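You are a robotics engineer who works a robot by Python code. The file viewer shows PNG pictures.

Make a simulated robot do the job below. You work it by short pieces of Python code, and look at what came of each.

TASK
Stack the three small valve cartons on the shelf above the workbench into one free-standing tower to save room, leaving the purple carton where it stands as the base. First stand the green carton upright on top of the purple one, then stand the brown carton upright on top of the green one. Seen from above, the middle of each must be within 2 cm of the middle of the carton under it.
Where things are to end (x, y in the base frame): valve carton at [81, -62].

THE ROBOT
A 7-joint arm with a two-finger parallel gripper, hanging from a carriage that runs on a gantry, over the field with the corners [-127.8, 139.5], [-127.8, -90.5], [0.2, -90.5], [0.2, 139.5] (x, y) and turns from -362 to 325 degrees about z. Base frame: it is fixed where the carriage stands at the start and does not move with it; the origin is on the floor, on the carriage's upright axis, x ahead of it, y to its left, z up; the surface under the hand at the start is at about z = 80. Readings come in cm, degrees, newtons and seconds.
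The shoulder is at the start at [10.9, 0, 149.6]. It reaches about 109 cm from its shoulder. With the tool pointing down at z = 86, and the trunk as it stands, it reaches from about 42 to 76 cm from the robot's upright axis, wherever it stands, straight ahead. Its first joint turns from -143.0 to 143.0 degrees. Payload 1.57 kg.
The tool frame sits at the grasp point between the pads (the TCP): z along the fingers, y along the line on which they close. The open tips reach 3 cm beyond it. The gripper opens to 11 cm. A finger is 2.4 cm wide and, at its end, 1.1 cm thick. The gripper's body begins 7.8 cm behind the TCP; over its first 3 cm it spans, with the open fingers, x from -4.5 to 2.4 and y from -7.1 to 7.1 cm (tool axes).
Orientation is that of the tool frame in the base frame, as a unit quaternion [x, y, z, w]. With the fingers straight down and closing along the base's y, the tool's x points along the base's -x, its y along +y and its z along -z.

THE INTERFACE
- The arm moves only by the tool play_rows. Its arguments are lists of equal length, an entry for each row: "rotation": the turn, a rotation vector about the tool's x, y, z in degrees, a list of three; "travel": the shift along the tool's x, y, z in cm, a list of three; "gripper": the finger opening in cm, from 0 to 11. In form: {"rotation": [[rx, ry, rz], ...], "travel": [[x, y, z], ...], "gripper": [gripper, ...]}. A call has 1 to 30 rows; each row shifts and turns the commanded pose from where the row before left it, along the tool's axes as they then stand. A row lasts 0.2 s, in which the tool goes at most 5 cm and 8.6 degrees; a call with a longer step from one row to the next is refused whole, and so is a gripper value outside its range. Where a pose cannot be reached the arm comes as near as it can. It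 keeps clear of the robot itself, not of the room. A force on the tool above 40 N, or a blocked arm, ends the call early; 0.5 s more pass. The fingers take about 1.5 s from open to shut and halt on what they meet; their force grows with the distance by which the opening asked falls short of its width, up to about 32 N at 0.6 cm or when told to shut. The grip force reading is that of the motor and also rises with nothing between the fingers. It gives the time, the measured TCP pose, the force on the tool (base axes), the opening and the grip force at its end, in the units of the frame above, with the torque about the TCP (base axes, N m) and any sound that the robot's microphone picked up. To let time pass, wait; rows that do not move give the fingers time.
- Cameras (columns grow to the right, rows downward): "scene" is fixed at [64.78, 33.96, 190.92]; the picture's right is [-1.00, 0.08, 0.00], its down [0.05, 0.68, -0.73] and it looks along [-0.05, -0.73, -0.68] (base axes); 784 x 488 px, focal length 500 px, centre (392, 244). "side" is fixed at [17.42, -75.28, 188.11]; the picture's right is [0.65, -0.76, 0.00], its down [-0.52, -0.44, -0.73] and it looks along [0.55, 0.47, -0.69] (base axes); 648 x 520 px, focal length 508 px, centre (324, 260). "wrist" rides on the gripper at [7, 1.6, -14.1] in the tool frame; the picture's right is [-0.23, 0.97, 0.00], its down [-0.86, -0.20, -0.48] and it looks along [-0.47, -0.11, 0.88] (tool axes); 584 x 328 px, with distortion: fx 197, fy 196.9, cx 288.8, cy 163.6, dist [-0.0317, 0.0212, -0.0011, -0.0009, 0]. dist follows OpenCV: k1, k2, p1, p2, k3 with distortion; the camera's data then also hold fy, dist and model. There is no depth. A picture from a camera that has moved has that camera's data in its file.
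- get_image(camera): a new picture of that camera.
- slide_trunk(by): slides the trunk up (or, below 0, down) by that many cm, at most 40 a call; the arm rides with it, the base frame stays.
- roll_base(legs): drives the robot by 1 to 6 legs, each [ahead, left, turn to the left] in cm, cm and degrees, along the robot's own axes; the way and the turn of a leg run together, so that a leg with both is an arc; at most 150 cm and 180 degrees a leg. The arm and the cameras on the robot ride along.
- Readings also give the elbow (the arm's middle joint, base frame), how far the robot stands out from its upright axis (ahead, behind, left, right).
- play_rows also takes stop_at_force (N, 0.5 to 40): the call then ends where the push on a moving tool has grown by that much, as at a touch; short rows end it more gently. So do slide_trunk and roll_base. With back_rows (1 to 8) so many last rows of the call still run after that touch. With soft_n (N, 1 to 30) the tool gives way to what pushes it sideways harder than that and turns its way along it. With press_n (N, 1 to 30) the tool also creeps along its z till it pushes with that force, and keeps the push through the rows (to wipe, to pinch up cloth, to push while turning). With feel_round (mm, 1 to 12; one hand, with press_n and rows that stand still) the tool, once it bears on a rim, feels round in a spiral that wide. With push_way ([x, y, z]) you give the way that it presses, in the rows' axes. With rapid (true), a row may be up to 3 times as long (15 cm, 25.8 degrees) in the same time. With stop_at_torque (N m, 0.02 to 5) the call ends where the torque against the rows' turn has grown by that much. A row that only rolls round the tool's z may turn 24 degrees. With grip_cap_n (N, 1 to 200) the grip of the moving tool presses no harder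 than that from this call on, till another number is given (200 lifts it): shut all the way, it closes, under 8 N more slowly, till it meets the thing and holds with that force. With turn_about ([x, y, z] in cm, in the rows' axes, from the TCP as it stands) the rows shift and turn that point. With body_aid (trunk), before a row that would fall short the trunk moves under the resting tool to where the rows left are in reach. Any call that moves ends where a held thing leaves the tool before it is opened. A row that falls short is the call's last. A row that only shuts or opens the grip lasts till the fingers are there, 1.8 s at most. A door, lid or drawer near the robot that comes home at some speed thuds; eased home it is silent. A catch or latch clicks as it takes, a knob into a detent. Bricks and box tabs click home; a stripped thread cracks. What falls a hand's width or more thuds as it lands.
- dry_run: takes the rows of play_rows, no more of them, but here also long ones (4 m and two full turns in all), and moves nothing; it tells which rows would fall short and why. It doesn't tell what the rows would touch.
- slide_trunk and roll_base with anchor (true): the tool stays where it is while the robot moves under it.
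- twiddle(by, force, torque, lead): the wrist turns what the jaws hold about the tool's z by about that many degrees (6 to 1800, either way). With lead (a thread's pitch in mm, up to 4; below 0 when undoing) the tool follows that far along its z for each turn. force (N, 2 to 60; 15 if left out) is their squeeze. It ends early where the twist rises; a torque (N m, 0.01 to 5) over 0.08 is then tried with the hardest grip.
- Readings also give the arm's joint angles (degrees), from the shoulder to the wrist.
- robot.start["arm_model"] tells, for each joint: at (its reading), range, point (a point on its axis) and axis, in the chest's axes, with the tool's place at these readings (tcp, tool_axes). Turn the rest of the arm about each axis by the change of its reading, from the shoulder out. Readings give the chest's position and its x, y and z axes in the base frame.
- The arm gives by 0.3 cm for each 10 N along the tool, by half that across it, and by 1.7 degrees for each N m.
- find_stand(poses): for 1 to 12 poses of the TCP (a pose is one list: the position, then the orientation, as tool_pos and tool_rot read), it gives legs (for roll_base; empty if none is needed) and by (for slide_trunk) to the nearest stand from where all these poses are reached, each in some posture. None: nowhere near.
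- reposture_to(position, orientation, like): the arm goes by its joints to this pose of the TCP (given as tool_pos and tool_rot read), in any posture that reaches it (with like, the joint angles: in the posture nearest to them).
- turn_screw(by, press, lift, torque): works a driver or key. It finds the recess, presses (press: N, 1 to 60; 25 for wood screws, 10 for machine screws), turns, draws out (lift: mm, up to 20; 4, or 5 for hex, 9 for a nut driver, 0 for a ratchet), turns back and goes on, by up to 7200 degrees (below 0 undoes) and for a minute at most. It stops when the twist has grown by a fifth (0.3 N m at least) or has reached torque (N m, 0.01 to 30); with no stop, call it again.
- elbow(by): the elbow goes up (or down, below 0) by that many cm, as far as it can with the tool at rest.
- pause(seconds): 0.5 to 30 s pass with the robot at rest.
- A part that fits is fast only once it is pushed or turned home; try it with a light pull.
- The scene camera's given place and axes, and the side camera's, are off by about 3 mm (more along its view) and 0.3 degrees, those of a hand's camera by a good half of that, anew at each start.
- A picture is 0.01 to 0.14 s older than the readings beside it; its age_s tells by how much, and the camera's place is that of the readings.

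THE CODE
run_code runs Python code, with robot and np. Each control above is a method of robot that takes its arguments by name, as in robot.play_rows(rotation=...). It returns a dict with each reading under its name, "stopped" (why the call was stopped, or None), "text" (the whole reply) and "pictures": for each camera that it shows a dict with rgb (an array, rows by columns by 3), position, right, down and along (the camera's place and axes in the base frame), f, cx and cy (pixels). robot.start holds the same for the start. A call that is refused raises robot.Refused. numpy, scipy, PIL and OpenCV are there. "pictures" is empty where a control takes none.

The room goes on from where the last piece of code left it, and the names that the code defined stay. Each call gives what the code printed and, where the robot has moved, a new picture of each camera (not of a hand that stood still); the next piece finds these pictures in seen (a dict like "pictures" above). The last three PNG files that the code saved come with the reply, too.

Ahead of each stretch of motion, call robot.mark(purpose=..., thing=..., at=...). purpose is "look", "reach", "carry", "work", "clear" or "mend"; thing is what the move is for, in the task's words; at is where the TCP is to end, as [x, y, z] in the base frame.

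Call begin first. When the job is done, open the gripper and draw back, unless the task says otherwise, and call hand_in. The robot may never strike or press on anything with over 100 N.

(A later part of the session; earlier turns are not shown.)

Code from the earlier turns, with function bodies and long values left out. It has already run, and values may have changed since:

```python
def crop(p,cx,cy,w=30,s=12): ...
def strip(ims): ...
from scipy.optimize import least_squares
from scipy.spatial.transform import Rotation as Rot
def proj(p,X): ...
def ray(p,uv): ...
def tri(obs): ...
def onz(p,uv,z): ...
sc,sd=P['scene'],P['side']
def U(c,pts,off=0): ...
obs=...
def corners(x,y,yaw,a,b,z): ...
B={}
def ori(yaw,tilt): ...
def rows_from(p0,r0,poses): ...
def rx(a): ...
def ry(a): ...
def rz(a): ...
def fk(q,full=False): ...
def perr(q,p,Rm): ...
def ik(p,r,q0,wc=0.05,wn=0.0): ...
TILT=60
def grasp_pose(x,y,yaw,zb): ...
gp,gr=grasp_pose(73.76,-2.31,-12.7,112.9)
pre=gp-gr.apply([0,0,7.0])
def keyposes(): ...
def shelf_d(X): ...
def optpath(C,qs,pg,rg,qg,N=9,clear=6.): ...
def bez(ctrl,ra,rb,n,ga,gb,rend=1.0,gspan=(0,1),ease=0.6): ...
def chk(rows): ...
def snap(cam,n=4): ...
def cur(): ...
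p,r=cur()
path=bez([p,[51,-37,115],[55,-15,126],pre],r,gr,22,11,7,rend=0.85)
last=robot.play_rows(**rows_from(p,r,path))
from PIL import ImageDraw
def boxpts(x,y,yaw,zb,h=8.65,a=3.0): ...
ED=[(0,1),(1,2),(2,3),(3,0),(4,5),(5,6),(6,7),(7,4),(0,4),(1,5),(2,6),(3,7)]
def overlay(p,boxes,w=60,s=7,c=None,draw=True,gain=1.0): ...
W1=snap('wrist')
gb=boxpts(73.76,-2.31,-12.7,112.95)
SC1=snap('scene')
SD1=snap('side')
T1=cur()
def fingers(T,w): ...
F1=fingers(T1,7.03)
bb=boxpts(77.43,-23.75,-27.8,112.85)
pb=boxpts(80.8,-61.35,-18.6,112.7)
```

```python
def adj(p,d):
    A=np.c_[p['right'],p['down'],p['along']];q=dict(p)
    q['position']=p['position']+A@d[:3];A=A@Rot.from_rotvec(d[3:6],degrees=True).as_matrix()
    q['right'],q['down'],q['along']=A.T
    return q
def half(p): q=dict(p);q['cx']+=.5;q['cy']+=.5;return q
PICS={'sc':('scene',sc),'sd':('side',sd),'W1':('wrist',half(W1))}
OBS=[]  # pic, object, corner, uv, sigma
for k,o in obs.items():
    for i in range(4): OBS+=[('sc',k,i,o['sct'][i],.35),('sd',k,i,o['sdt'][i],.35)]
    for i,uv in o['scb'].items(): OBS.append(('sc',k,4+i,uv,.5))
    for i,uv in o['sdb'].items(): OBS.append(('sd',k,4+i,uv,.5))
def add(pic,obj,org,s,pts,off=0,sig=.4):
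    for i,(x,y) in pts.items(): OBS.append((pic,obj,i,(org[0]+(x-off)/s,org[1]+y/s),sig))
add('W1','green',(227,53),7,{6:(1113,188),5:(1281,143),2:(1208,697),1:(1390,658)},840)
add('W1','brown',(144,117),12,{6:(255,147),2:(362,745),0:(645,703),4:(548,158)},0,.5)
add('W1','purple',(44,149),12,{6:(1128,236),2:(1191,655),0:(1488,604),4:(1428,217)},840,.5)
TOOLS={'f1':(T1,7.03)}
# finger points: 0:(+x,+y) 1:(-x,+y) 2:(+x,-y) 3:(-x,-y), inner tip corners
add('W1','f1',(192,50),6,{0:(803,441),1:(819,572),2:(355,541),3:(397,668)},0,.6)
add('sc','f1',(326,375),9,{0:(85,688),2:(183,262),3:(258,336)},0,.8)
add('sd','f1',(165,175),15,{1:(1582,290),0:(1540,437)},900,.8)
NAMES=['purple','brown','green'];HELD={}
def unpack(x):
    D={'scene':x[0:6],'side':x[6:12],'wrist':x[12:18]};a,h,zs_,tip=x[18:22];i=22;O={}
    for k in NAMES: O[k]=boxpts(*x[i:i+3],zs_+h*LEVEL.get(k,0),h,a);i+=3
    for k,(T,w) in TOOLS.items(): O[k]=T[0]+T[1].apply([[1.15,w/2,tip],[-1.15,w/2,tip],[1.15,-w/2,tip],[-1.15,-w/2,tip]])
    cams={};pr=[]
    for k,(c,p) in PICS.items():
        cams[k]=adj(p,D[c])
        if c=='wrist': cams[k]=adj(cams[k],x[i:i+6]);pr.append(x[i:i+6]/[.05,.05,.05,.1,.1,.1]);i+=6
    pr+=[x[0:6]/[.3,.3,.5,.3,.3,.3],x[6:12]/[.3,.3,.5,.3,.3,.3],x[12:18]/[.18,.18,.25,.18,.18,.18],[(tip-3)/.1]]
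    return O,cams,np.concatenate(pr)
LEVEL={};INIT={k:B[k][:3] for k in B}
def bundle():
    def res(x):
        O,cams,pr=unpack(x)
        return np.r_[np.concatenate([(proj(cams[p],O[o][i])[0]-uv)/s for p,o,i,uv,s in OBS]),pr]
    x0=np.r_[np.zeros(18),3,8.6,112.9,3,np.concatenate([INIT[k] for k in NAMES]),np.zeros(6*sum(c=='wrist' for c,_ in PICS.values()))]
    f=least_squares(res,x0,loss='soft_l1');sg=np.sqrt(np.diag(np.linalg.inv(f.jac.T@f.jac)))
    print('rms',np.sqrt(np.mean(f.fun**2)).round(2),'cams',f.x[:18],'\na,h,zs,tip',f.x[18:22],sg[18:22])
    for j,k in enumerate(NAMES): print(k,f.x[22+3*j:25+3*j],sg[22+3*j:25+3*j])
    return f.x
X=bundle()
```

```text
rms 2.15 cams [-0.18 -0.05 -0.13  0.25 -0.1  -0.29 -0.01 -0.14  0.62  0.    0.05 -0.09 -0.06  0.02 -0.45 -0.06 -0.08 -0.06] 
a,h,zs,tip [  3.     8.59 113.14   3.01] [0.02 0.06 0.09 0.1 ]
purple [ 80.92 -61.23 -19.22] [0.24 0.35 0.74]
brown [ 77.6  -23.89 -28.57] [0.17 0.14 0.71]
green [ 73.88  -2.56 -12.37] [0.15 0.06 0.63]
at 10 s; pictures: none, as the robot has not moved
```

```python
def resid(th=1.0):
    O,cams,pr=unpack(X)
    for p,o,i,uv,s in OBS:
        e=proj(cams[p],O[o][i])[0]-uv
        if np.linalg.norm(e)>th: print(p,o,i,e)
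resid(0.8)
print({a:b for a,b in W1.items() if a!='rgb'})
```

```text
W1 green 5 [ 0.86 -0.06]
W1 f1 0 [-0.78  0.23]
W1 f1 1 [-0.03  1.09]
sc f1 0 [8.91 6.55]
sc f1 2 [8.19 8.39]
sc f1 3 [-8.36 -7.57]
{'position': array([ 51.73,   4.3 , 124.07]), 'right': array([0.33, 0.93, 0.19]), 'down': array([-0.03, -0.19,  0.98]), 'along': array([ 0.94, -0.33, -0.04]), 'f': 197.0, 'cx': 288.8, 'cy': 163.6, 'fy': 196.9, 'dist': array([-0.03,  0.02, -0.  , -0.  ,  0.  ]), 'model': 'radial', 'age_s': 0.036}
at 10 s; pictures: none, as the robot has not moved
```

```python
OBS[:]=[o for o in OBS if not(o[0]=='sc' and o[1]=='f1')]
add('sc','f1',(326,375),9,{1:(85,688),3:(183,262),2:(258,336)},0,.8)
X=bundle();resid(.8)
```

```text
rms 0.55 cams [-0.2  -0.01  0.02  0.25 -0.11 -0.25 -0.01 -0.15  0.76  0.01  0.06 -0.08 -0.06  0.02 -0.41 -0.07 -0.09 -0.05] 
a,h,zs,tip [  3.     8.58 113.15   3.01] [0.02 0.05 0.09 0.09]
purple [ 80.91 -61.18 -19.25] [0.21 0.33 0.74]
brown [ 77.61 -23.89 -28.6 ] [0.13 0.13 0.71]
green [ 73.91  -2.58 -12.46] [0.11 0.05 0.63]
W1 green 5 [ 0.82 -0.02]
W1 f1 1 [0.12 1.05]
at 10 s; pictures: none, as the robot has not moved
```

```python
gp,gr=grasp_pose(73.91,-2.58,-12.5,113.15)
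p,r=cur()
path=bez([p,gp],r,gr,6,7,5.0)
robot.mark(purpose='reach',thing='green carton',at=gp.tolist())
last=robot.play_rows(**rows_from(p,r,path));print(last['text']);print(gp,(gr.inv()*cur()[1]).as_rotvec(degrees=True))
W2=snap('wrist');SC2=snap('scene');SD2=snap('side');T2=cur()
def cal(p,c): return adj(half(p) if c=='wrist' else p,{'scene':X[0:6],'side':X[6:12],'wrist':X[12:18]}[c])
O=unpack(X)[0]
w=cal(W2,'wrist');F=fingers(T2,last['gripper_width'])
strip([overlay(w,[O['green']]+F,70,6,c=np.array([290,140])),overlay(w,[O['green']],70,6,c=np.array([290,140]),draw=False)]).save('a.png')
strip([overlay(cal(SC2,'scene'),[O['green']]+F,50,8),overlay(cal(SD2,'side'),[O['green']]+F,40,10)]).save('b.png')
```

```text
t: 12.1
tool_pos: [72.48, -2.18, 120.06]
tool_rot: [0.094, 0.862, -0.055, 0.495]
force: [0.6, -0.5, 0.7]
wrist_torque: [0.01, 0.0, 0.02]
gripper_width: 5.14
gripper_force: 0.0
joint angles: [-44.7, 20.2, 25.8, 14.1, 3.9, -22.8, 22.8]
elbow: [29.84, 0.09, 124.73]
joints allow a turn about the tool's z of: [160.0, -190.0]
trunk travel left (down, up): [-50.9, 8.6]
robot x, y, heading: [-20.86, -9.16, -0.1]
stands out: [96.7, 14.0, 18.0, 12.1]
chest position: [-20.35, -8.98, 141.0]
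chest axes: [[1.0, -0.0015, 0.0], [0.0015, 1.0, 0.0], [0.0, 0.0, 1.0]]
[ 72.56  -2.28 119.95] [ 0.05  0.26 -0.08]
crop origin [220  70] scale 6
crop origin [220  70] scale 6
crop origin [280 382] scale 8
crop origin [188 169] scale 10
at 12 s; pictures: scene, wrist, side, a.png, b.png
```

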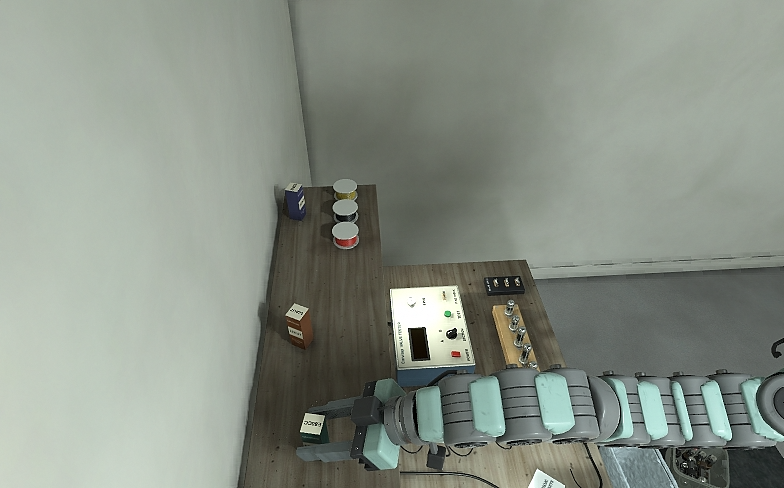

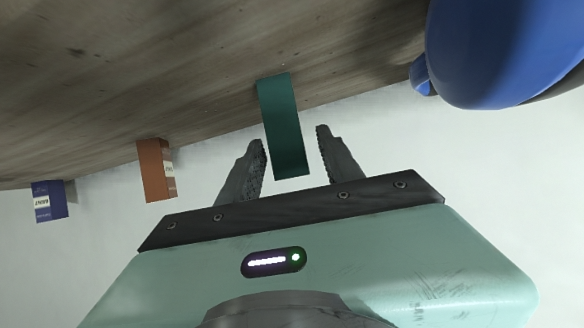

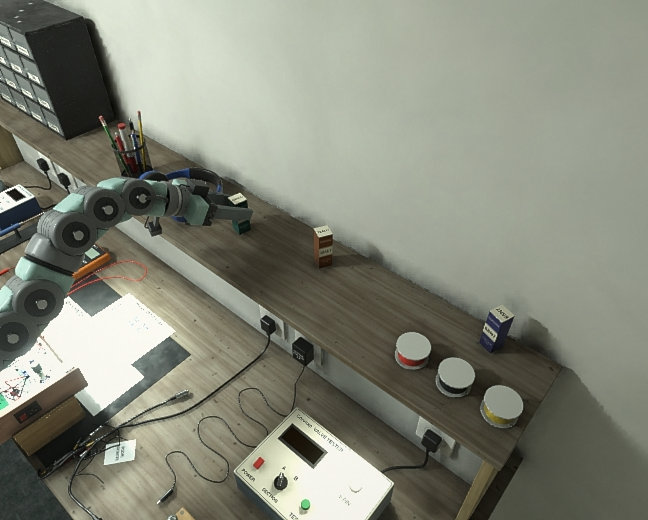

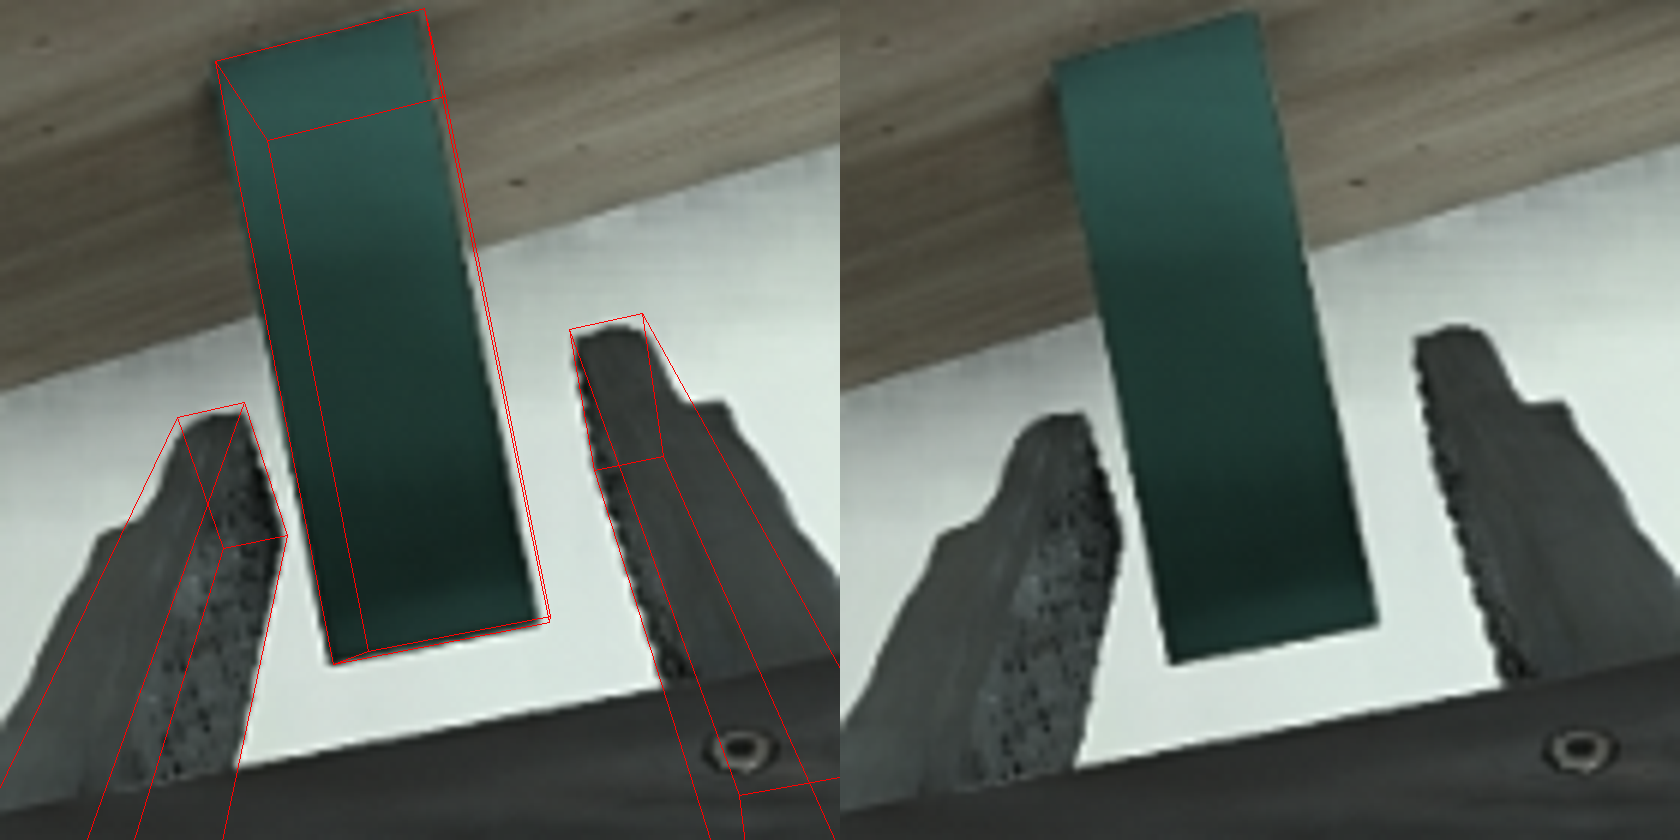

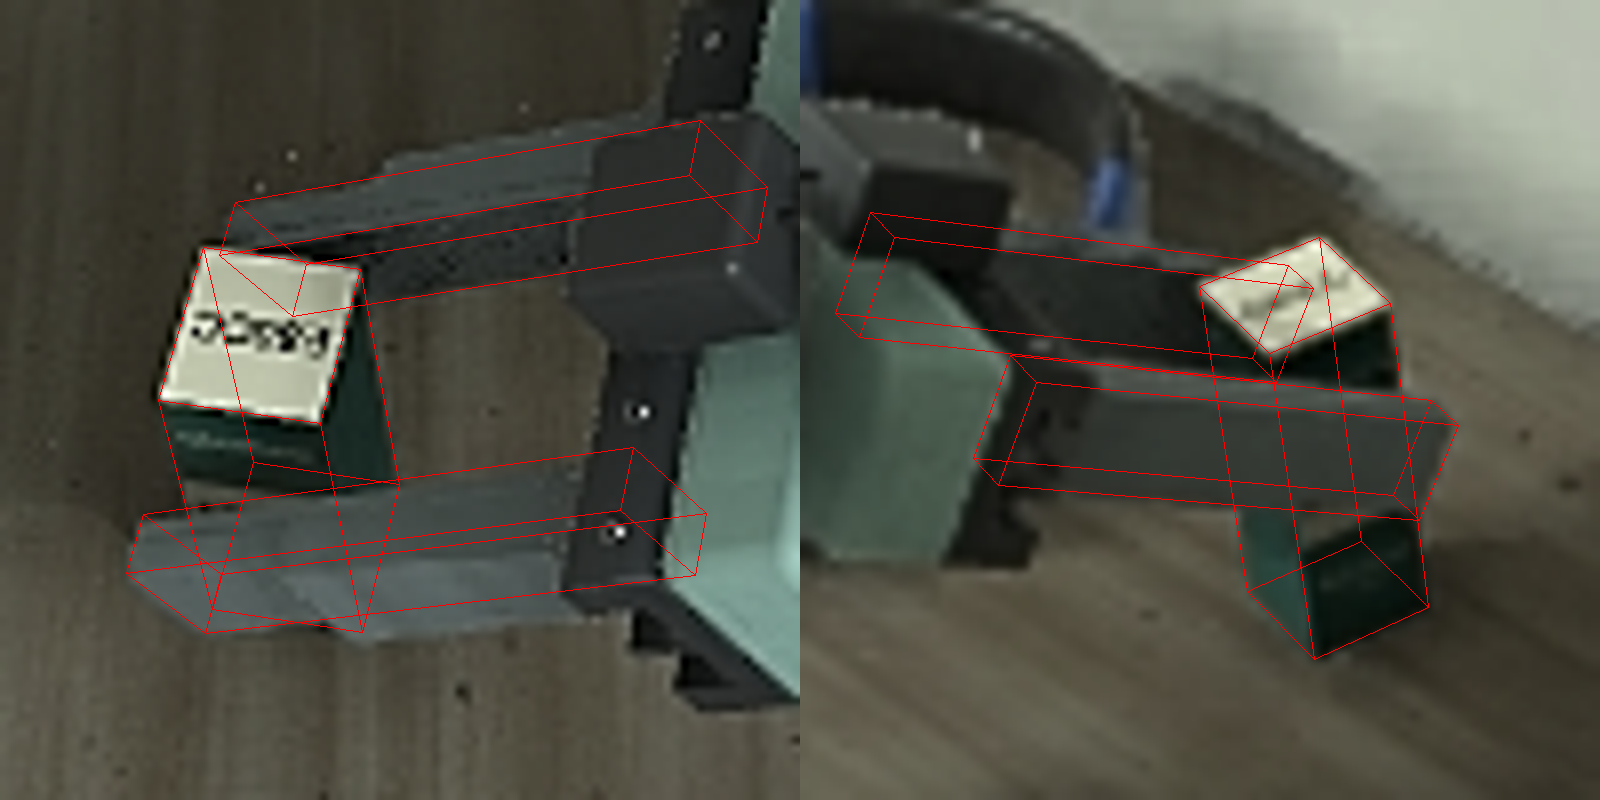

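```python
robot.mark(purpose='reach',thing='green carton',at=gp.tolist())
last=robot.play_rows(rotation=[[0,0,0]]*2,travel=[[0,-0.15,0.1],[0,0,0]],gripper=[4,0],grip_cap_n=10);print(last['text'])
W3=snap('wrist');SC3=snap('scene');SD3=snap('side');T3=cur()
w=cal(W3,'wrist')
strip([overlay(w,[O['green']],70,6,c=np.array([290,130])),overlay(w,[O['green']],70,6,c=np.array([290,130]),draw=False)]).save('a.png')
strip([overlay(cal(SC3,'scene'),[O['green']],40,10),overlay(cal(SD3,'side'),[O['green']],40,10)]).save('b.png')
w=cal(W2,'wrist')
strip([overlay(w,[O['brown']],42,10),overlay(w,[O['purple']],35,12)]).save('c.png')
```

```text
t: 14.1
tool_pos: [72.55, -2.39, 119.96]
tool_rot: [0.094, 0.861, -0.055, 0.496]
force: [0.3, 0.6, -0.4]
wrist_torque: [0.02, 0.02, -0.01]
gripper_width: 2.96
gripper_force: 8.5
joint angles: [-44.4, 20.1, 25.8, 14.1, 4.2, -22.7, 22.7]
elbow: [29.92, -0.14, 124.09]
joints allow a turn about the tool's z of: [160.0, -190.0]
trunk travel left (down, up): [-50.9, 8.6]
robot x, y, heading: [-20.86, -9.16, -0.1]
stands out: [96.5, 14.0, 17.9, 12.1]
chest position: [-20.35, -8.98, 141.0]
chest axes: [[1.0, -0.0015, 0.0], [0.0015, 1.0, 0.0], [0.0, 0.0, 1.0]]
crop origin [220  60] scale 6
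crop origin [220  60] scale 6
crop origin [275 397] scale 10
crop origin [200 174] scale 10
crop origin [116 129] scale 10
crop origin [ 15 166] scale 12
at 14 s; pictures: scene, wrist, side, a.png, b.png, c.png
```

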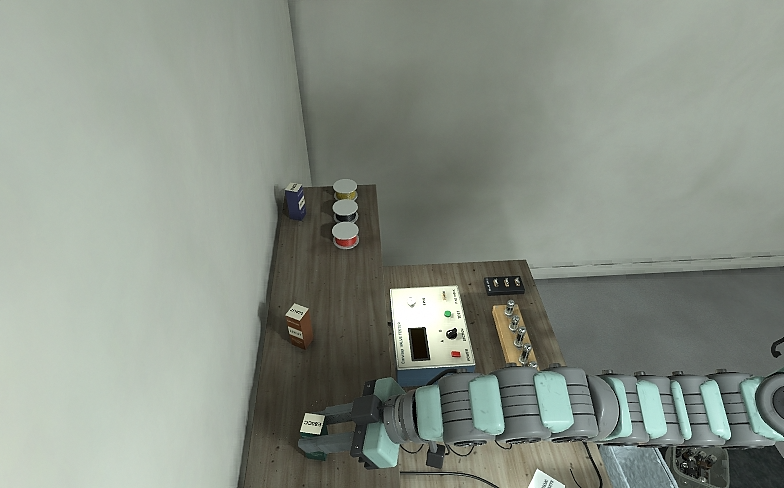

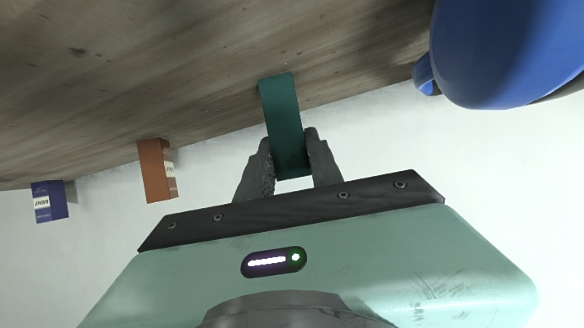

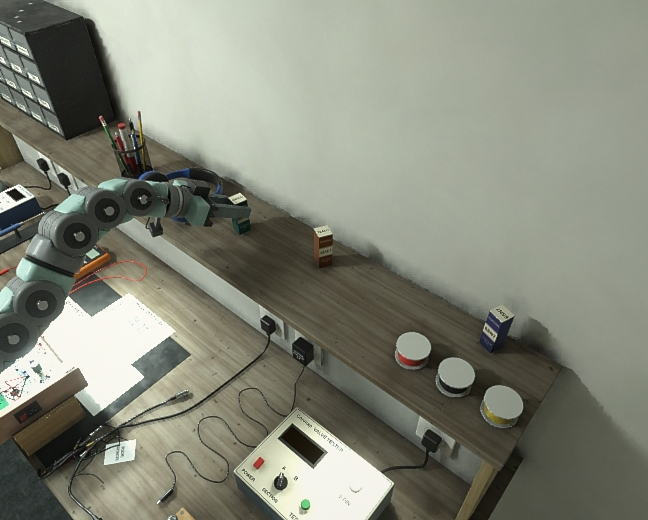

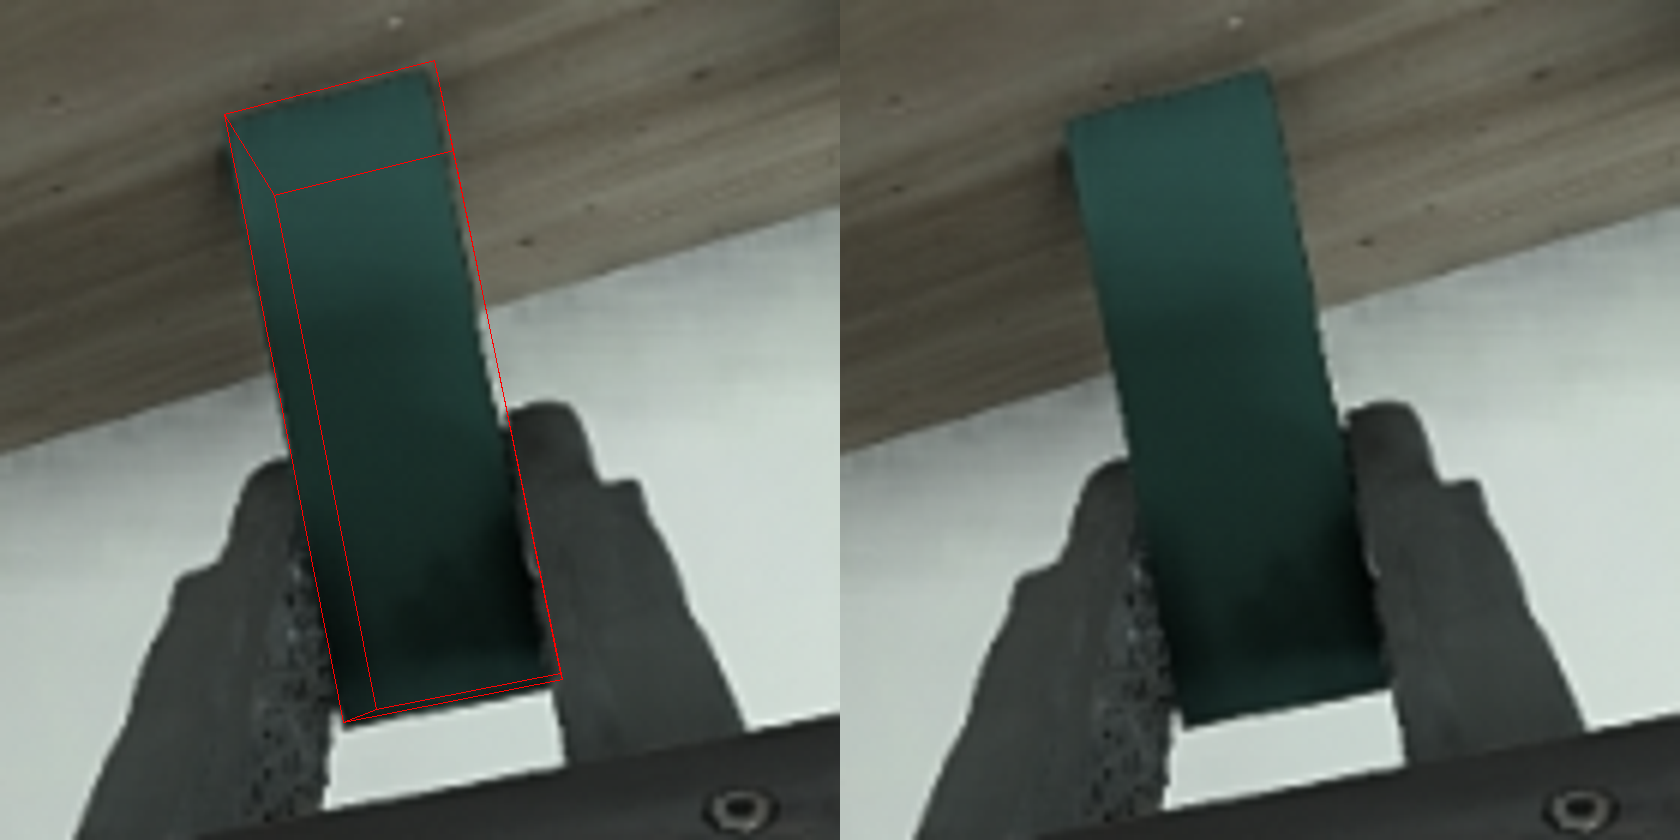

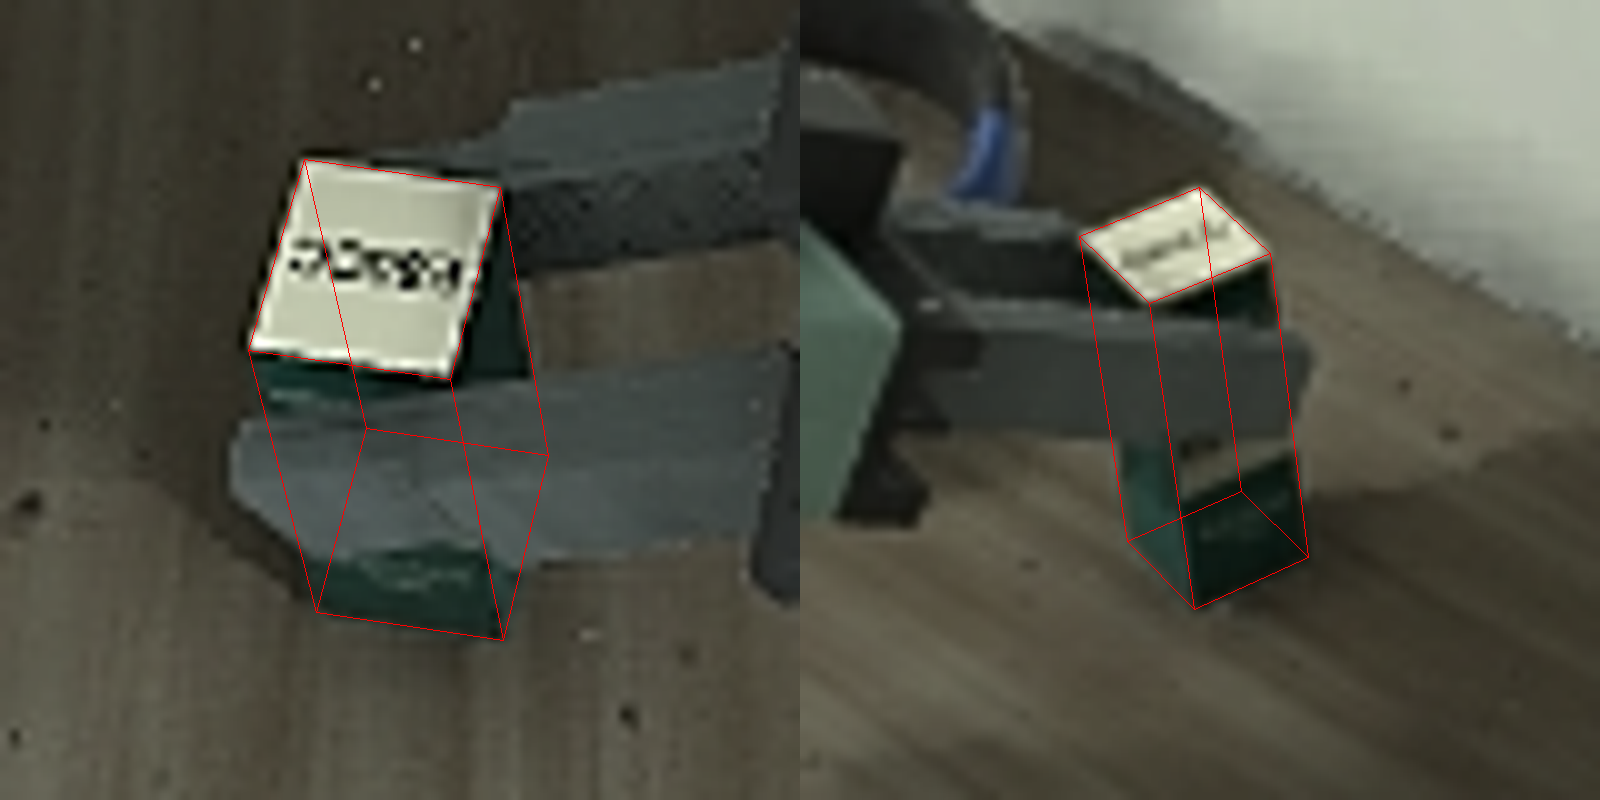

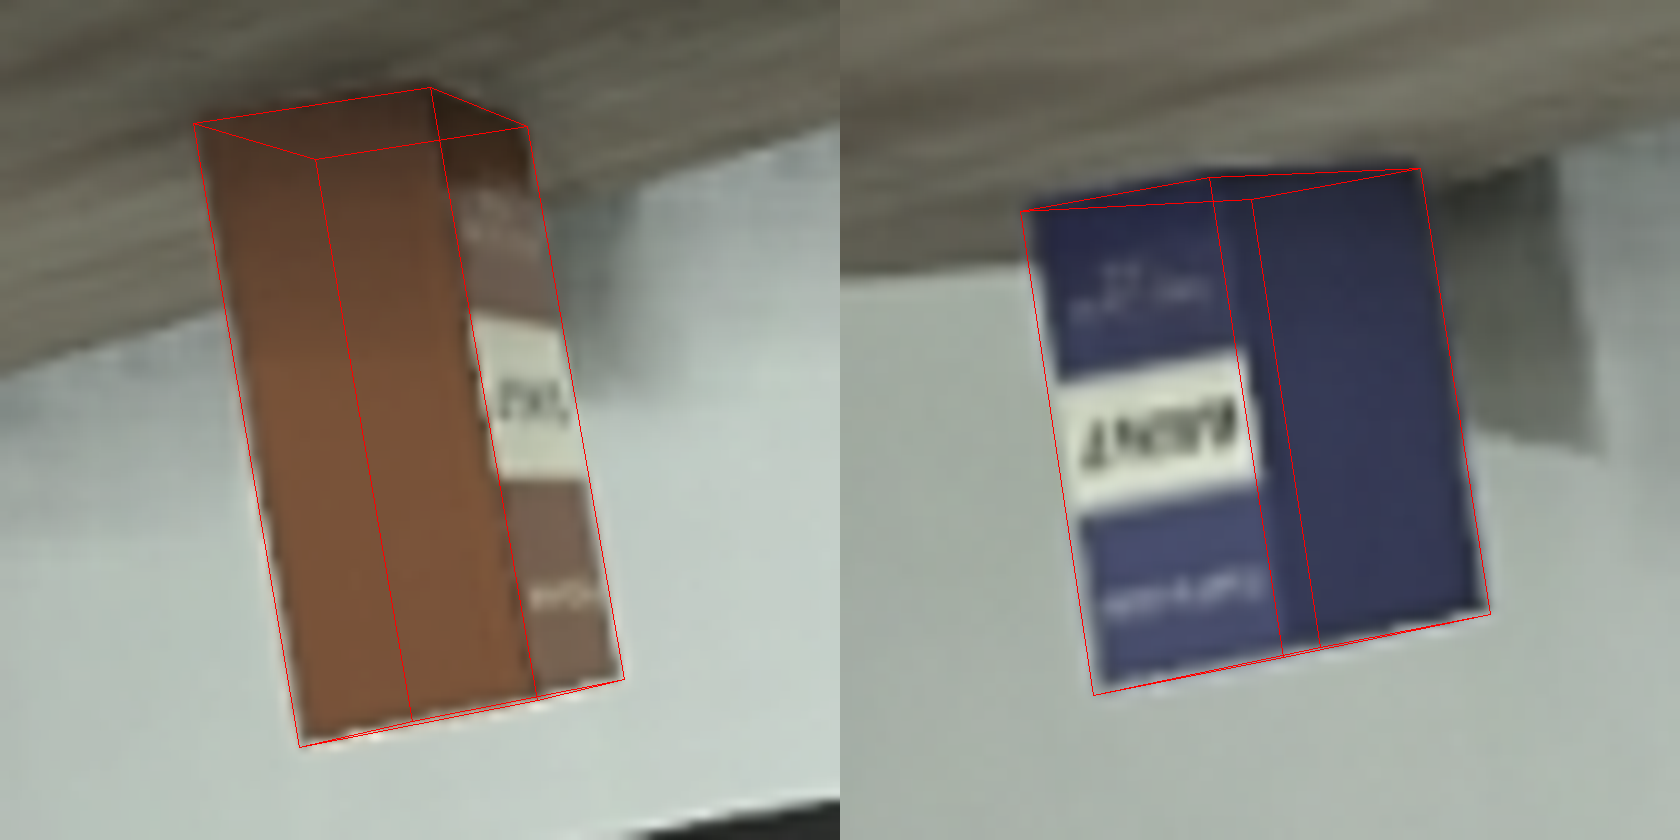

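```python
PICS['W2']=('wrist',half(W2))
add('W2','green',(220,70),6,{6:(1053,63),5:(1256,11),2:(1169,665),1:(1381,623)},840)
add('W2','brown',(116,129),10,{6:(197,115),2:(305,742),0:(622,679),4:(526,122)},0,.5)
add('W2','purple',(15,166),12,{6:(1027,201),2:(1101,686),0:(1487,607),4:(1416,160)},840,.5)
X=bundle();O=unpack(X)[0]
def heldrel(T,xy,yaw,zb): return T[1].inv().apply(np.array([*xy,zb])-T[0]),T[1].inv()*Rot.from_euler('z',yaw,degrees=True)
GREL=heldrel(T3,X[28:30],X[30],X[20]);print(GREL[0])
def place_pose(rel,x,y,yaw,zb):
    r=Rot.from_euler('z',yaw,degrees=True)*rel[1].inv();return np.array([x,y,zb])-r.apply(rel[0]),r
pp,pr=place_pose(GREL,*X[22:25],X[20]+X[19]);print(pp)
print('finger max x at 5 cm open',np.vstack(fingers((pp,pr),5))[:,0].max())
RB=np.array([6.5,-27,0])
p,r=cur();up=np.array([70.5,-12,131.8]);ur=ori(-15,TILT)
lift=bez([p,p+[0,0,7],up+[1,7,0],up],r,ur,10,0,0)
chk(rows_from(p,r,lift))
bp,br=grasp_pose(*X[25:28],X[20]);bpre=bp-br.apply([0,0,7]);p2=pp+[0,0,8.6]
rest=[(pp+[0,0,1.5],pr,0),(pp,pr,0),(pp-pr.apply([0,0,8]),pr,5),(bpre,br,7),(bp,br,5),(bp+[0,-5,14],br,0),(p2+[0,5,2],pr,0),(p2,pr,0),(p2-pr.apply([0,0,10]),pr,5)]
print(robot.dry_run(**rows_from(p,r,lift+[(a-RB,b,c) for a,b,c in rest]))['text'])
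```

```text
rms 0.55 cams [-0.23 -0.02  0.    0.26 -0.08 -0.23 -0.01 -0.17  0.68 -0.02  0.07 -0.04 -0.03  0.01 -0.5  -0.11 -0.09 -0.08] 
a,h,zs,tip [  2.98   8.62 113.11   3.01] [0.02 0.05 0.08 0.09]
purple [ 80.89 -61.23 -19.27] [0.2  0.32 0.74]
brown [ 77.61 -23.92 -28.73] [0.13 0.13 0.7 ]
green [ 73.91  -2.61 -12.47] [0.11 0.05 0.6 ]
[5.23 0.09 4.63]
[ 79.56 -60.86 128.58]
finger max x at 5 cm open 83.76514599295074
n 10 max step 2.73 0.39
every row is in reach
at 14 s; pictures: scene, wrist, side
```

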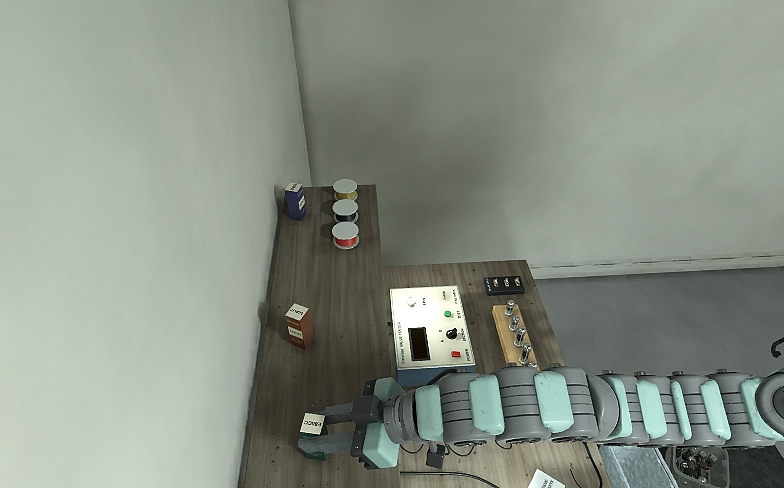

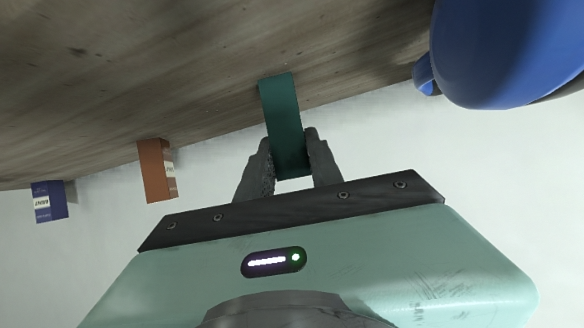

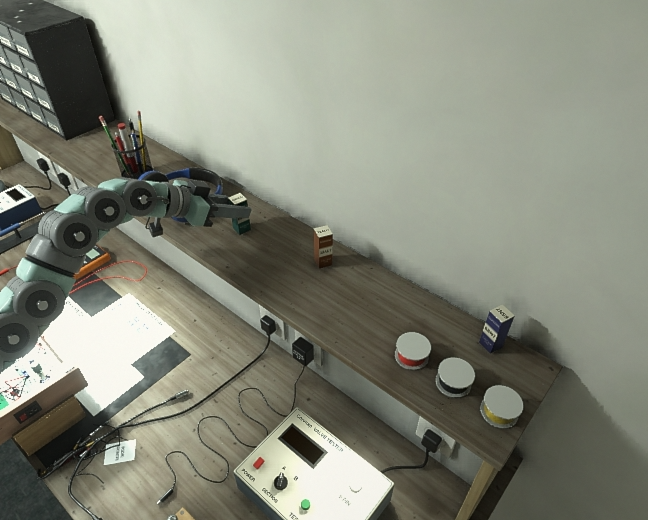

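```python
robot.mark(purpose='carry',thing='green carton',at=pp.tolist())
lift=bez([p,p+[0,0,7],up+[1,7,0],up],r,ur,8,0,0)
last=robot.play_rows(**rows_from(p,r,lift));print(last['text'])
if last['stopped'] is None and last['gripper_width']>2.5 and last['tool_pos'][2]>131:
    last=robot.roll_base(legs=[[6.5,-27,0]]);print(last['text'])
W4=snap('wrist');T4=cur()
def heldbox(T,rel): return T[0]+T[1].apply(rel[0]+rel[1].apply(boxpts(0,0,0,0,X[19],X[18])))
w=cal(W4,'wrist')
strip([overlay(w,[heldbox(T4,GREL)],70,6,c=np.array([290,130])),overlay(w,[O['purple']],60,7)]).save('a.png')
strip([overlay(cal(snap('scene'),'scene'),[heldbox(T4,GREL)],40,10),overlay(cal(snap('side'),'side'),[heldbox(T4,GREL)],40,10)]).save('b.png')
```

```text
t: 16.1
tool_pos: [70.34, -12.16, 131.84]
tool_rot: [0.114, 0.858, -0.064, 0.497]
force: [0.9, 1.3, 0.3]
wrist_torque: [0.0, 0.0, 0.01]
gripper_width: 2.92
gripper_force: 8.9
joint angles: [-36.6, 22.8, 28.3, 16.9, 11.6, -27.7, 13.1]
elbow: [30.88, -6.3, 131.1]
joints allow a turn about the tool's z of: [160.0, -180.0]
trunk travel left (down, up): [-50.9, 8.6]
robot x, y, heading: [-20.86, -9.15, -0.1]
stands out: [94.5, 14.0, 16.5, 12.1]
chest position: [-20.33, -8.98, 141.16]
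chest axes: [[1.0, -0.0014, 0.0], [0.0014, 1.0, 0.0], [0.0, 0.0, 1.0]]
t: 18.1
tool_pos: [76.88, -39.12, 131.73]
tool_rot: [0.114, 0.858, -0.064, 0.497]
force: [-0.3, -1.0, -1.0]
wrist_torque: [-0.01, -0.01, -0.03]
gripper_width: 2.92
gripper_force: 8.4
joint angles: [-36.5, 22.8, 28.3, 16.9, 11.7, -27.8, 13.1]
elbow: [37.34, -33.41, 131.34]
trunk travel left (down, up): [-50.9, 8.6]
robot x, y, heading: [-13.85, -36.03, -0.3]
stands out: [94.4, 14.0, 16.4, 12.1]
chest position: [-13.76, -36.01, 141.16]
chest axes: [[1.0, -0.0016, -0.0001], [0.0016, 1.0, 0.0001], [0.0001, -0.0001, 1.0]]
crop origin [220  60] scale 6
crop origin [81 32] scale 7
crop origin [254 183] scale 10
crop origin [352 193] scale 10
at 18 s; pictures: scene, wrist, side, a.png, b.png
```

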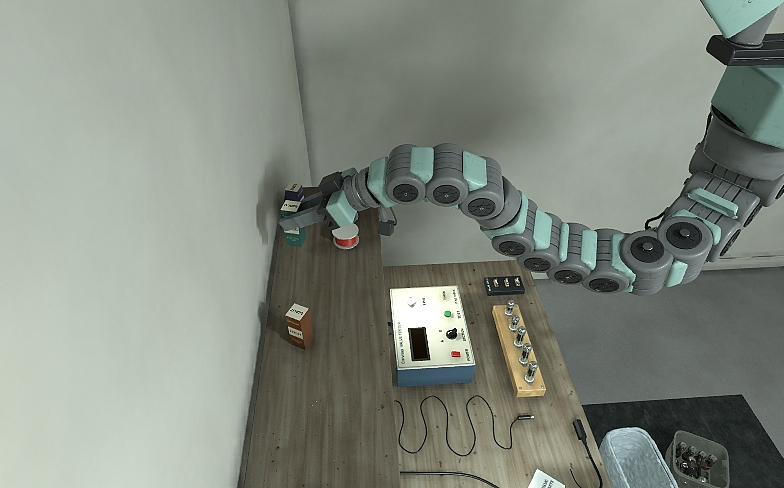

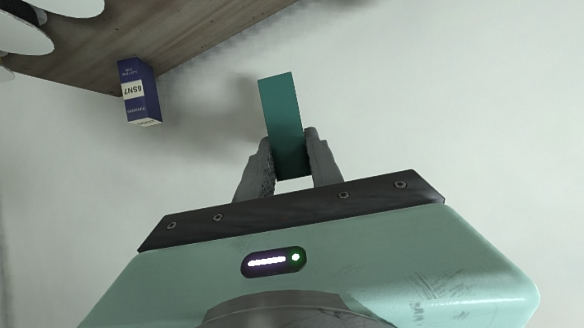

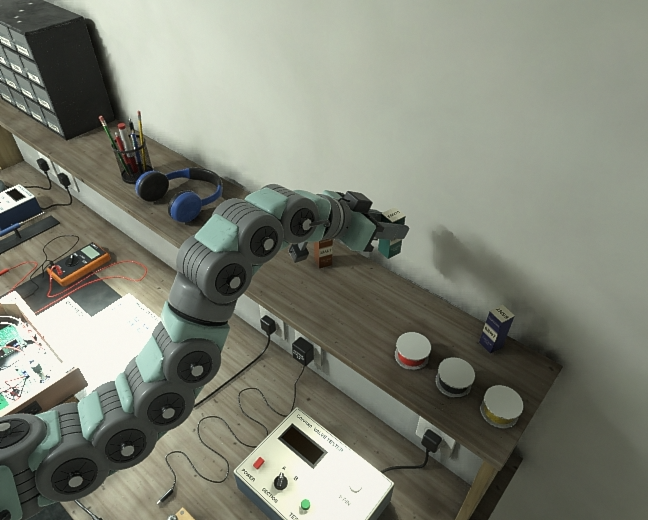

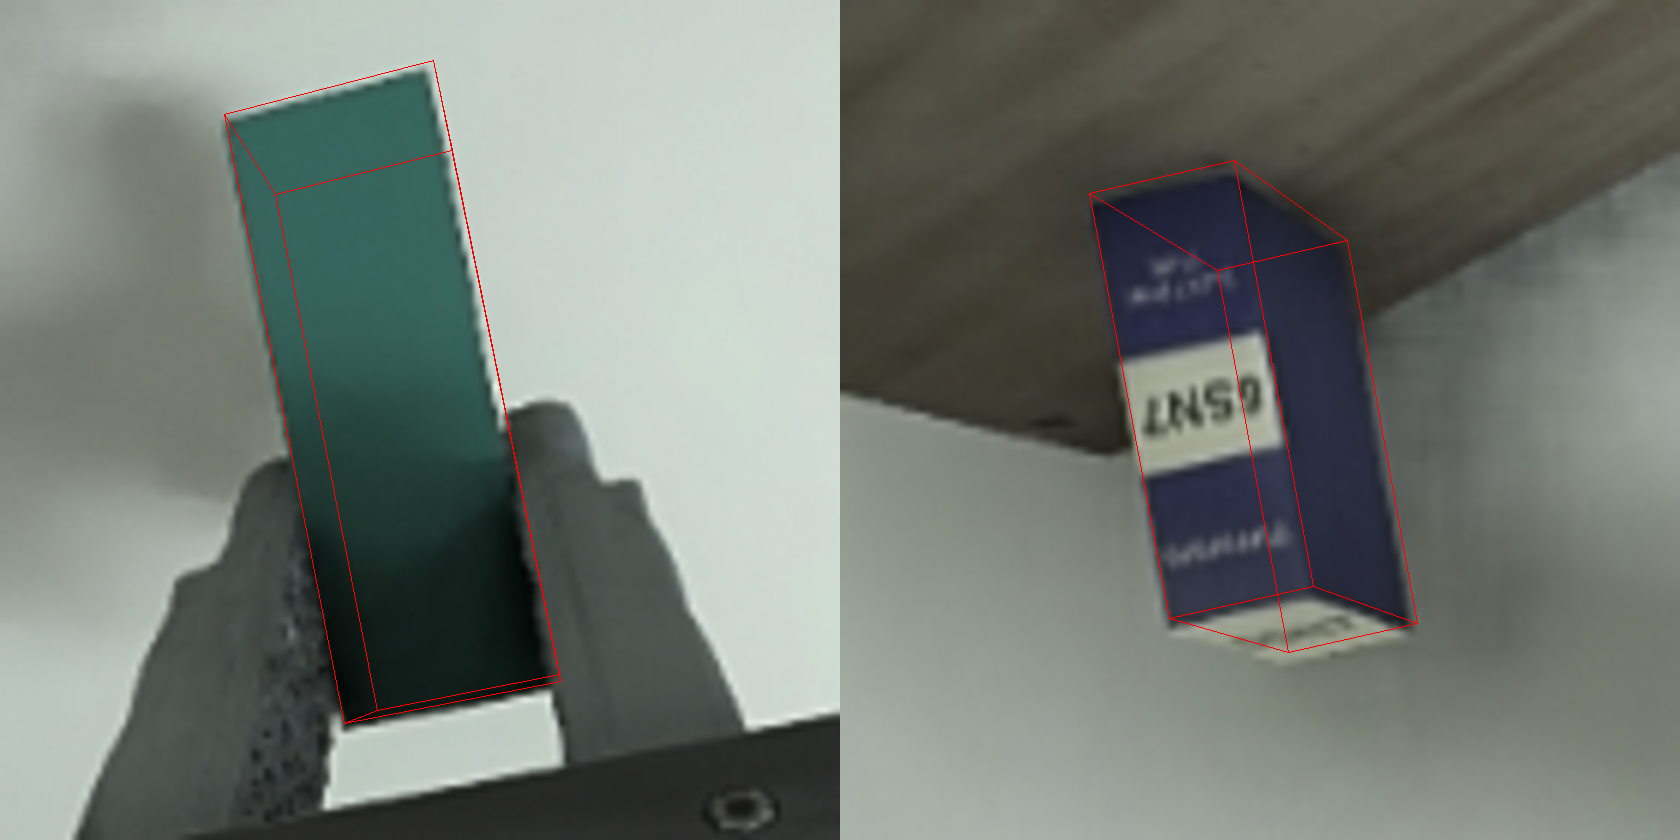

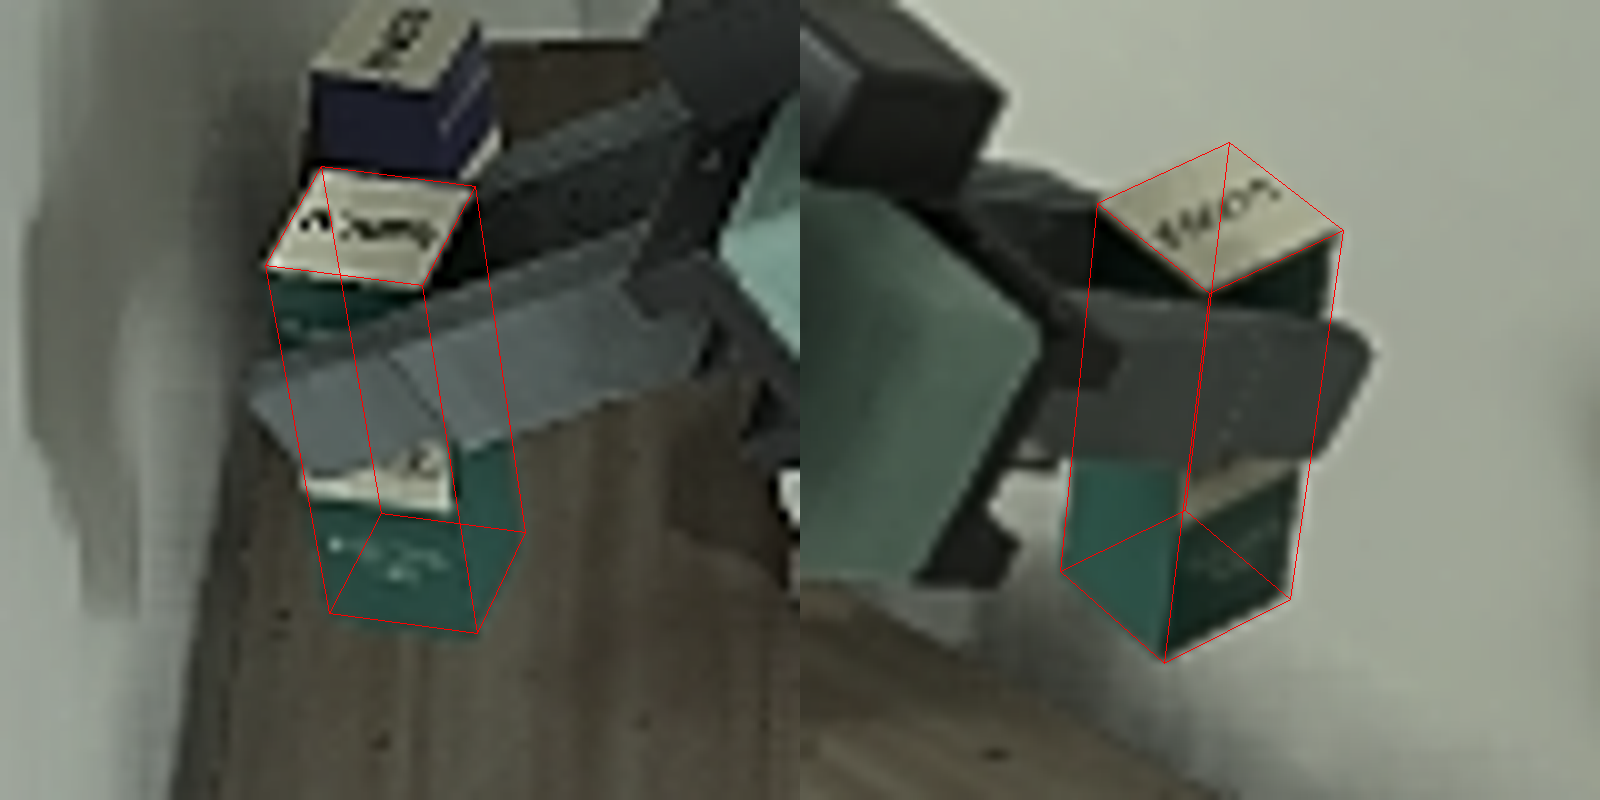

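```python
PICS['W4']=('wrist',half(W4))
add('W4','purple',(81,32),7,{6:(1090,202),5:(1234,171),2:(1168,629),1:(1308,599),0:(1412,631),3:(1285,665)},840,.45)
X=bundle();O,cams,_=unpack(X)
print('shelf back edge',onz(cams['W4'],(81+540/7,32+313/7),X[20]),onz(cams['W4'],(81+838/7,32+160/7),X[20]),onz(cams['W1'],(227+839/7,53+267/7),X[20]))
GREL=heldrel(T3,X[28:30],X[30],X[20])
pp,pr=place_pose(GREL,*X[22:25],X[20]+X[19]);print(pp)
p,r=cur();hov=pp+[-0.1,0,1.2]
path=bez([p,p+[0.8,-8,0],hov+[-0.3,2,1.6],hov],r,pr,11,0,0,ease=0.8);rows=rows_from(p,r,path);chk(rows)
d=robot.dry_run(**rows)['text'];print(d)
if d.startswith('every'):
    robot.mark(purpose='carry',thing='green carton',at=pp.tolist())
    last=robot.play_rows(**rows);print(last['text']);print(hov,(pr.inv()*cur()[1]).as_rotvec(degrees=True))
    W5=snap('wrist');SC5=snap('scene');SD5=snap('side');T5=cur()
    bx=[heldbox(T5,GREL),O['purple']]
    for nm,(im,c,w_,s) in zip('abc',[(W5,'wrist',70,6),(SC5,'scene',42,10),(SD5,'side',52,8)]):
        strip([overlay(cal(im,c),bx,w_,s,gain=1.3),overlay(cal(im,c),bx,w_,s,draw=False,gain=1.3)]).save(nm+'.png')
```

```text
rms 0.56 cams [-0.21 -0.04 -0.22  0.3  -0.08 -0.2   0.03 -0.16  0.25 -0.03  0.1  -0.03 -0.02  0.   -0.54 -0.05 -0.12 -0.09] 
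a,h,zs,tip [  2.99   8.66 113.07   3.01] [0.02 0.04 0.08 0.1 ]
purple [ 80.93 -61.48 -19.3 ] [0.17 0.18 0.59]
brown [ 77.64 -24.01 -28.73] [0.12 0.09 0.69]
green [ 73.94  -2.62 -12.52] [0.11 0.05 0.59]
shelf back edge [ 84.8  -62.33 113.07] [ 85.04 -53.01 113.07] [ 84.66   4.91 113.07]
[ 79.57 -61.09 128.62]
n 11 max step 3.63 0.7
every row is in reach
t: 21.3
tool_pos: [79.49, -61.1, 130.0]
tool_rot: [0.146, 0.853, -0.084, 0.494]
force: [0.0, -0.2, 0.0]
wrist_torque: [0.0, 0.02, -0.02]
gripper_width: 2.92
gripper_force: 9.3
joint angles: [-19.7, 27.8, 25.5, 9.3, 14.5, -21.1, -8.0]
elbow: [39.69, -44.36, 134.35]
joints allow a turn about the tool's z of: [190.0, -170.0]
trunk travel left (down, up): [-50.9, 8.6]
robot x, y, heading: [-13.84, -36.08, -0.3]
stands out: [97.2, 14.0, 12.0, 28.4]
chest position: [-13.78, -36.04, 141.28]
chest axes: [[1.0, -0.0016, 0.0], [0.0016, 1.0, 0.0], [0.0, 0.0, 1.0]]
[ 79.47 -61.09 129.82] [ 0.02 -0.24  0.17]
crop origin [206   6] scale 6
crop origin [206   6] scale 6
crop origin [251 142] scale 10
crop origin [251 142] scale 10
crop origin [452 258] scale 8
crop origin [452 258] scale 8
at 21 s; pictures: scene, wrist, side, a.png, b.png, c.png
```

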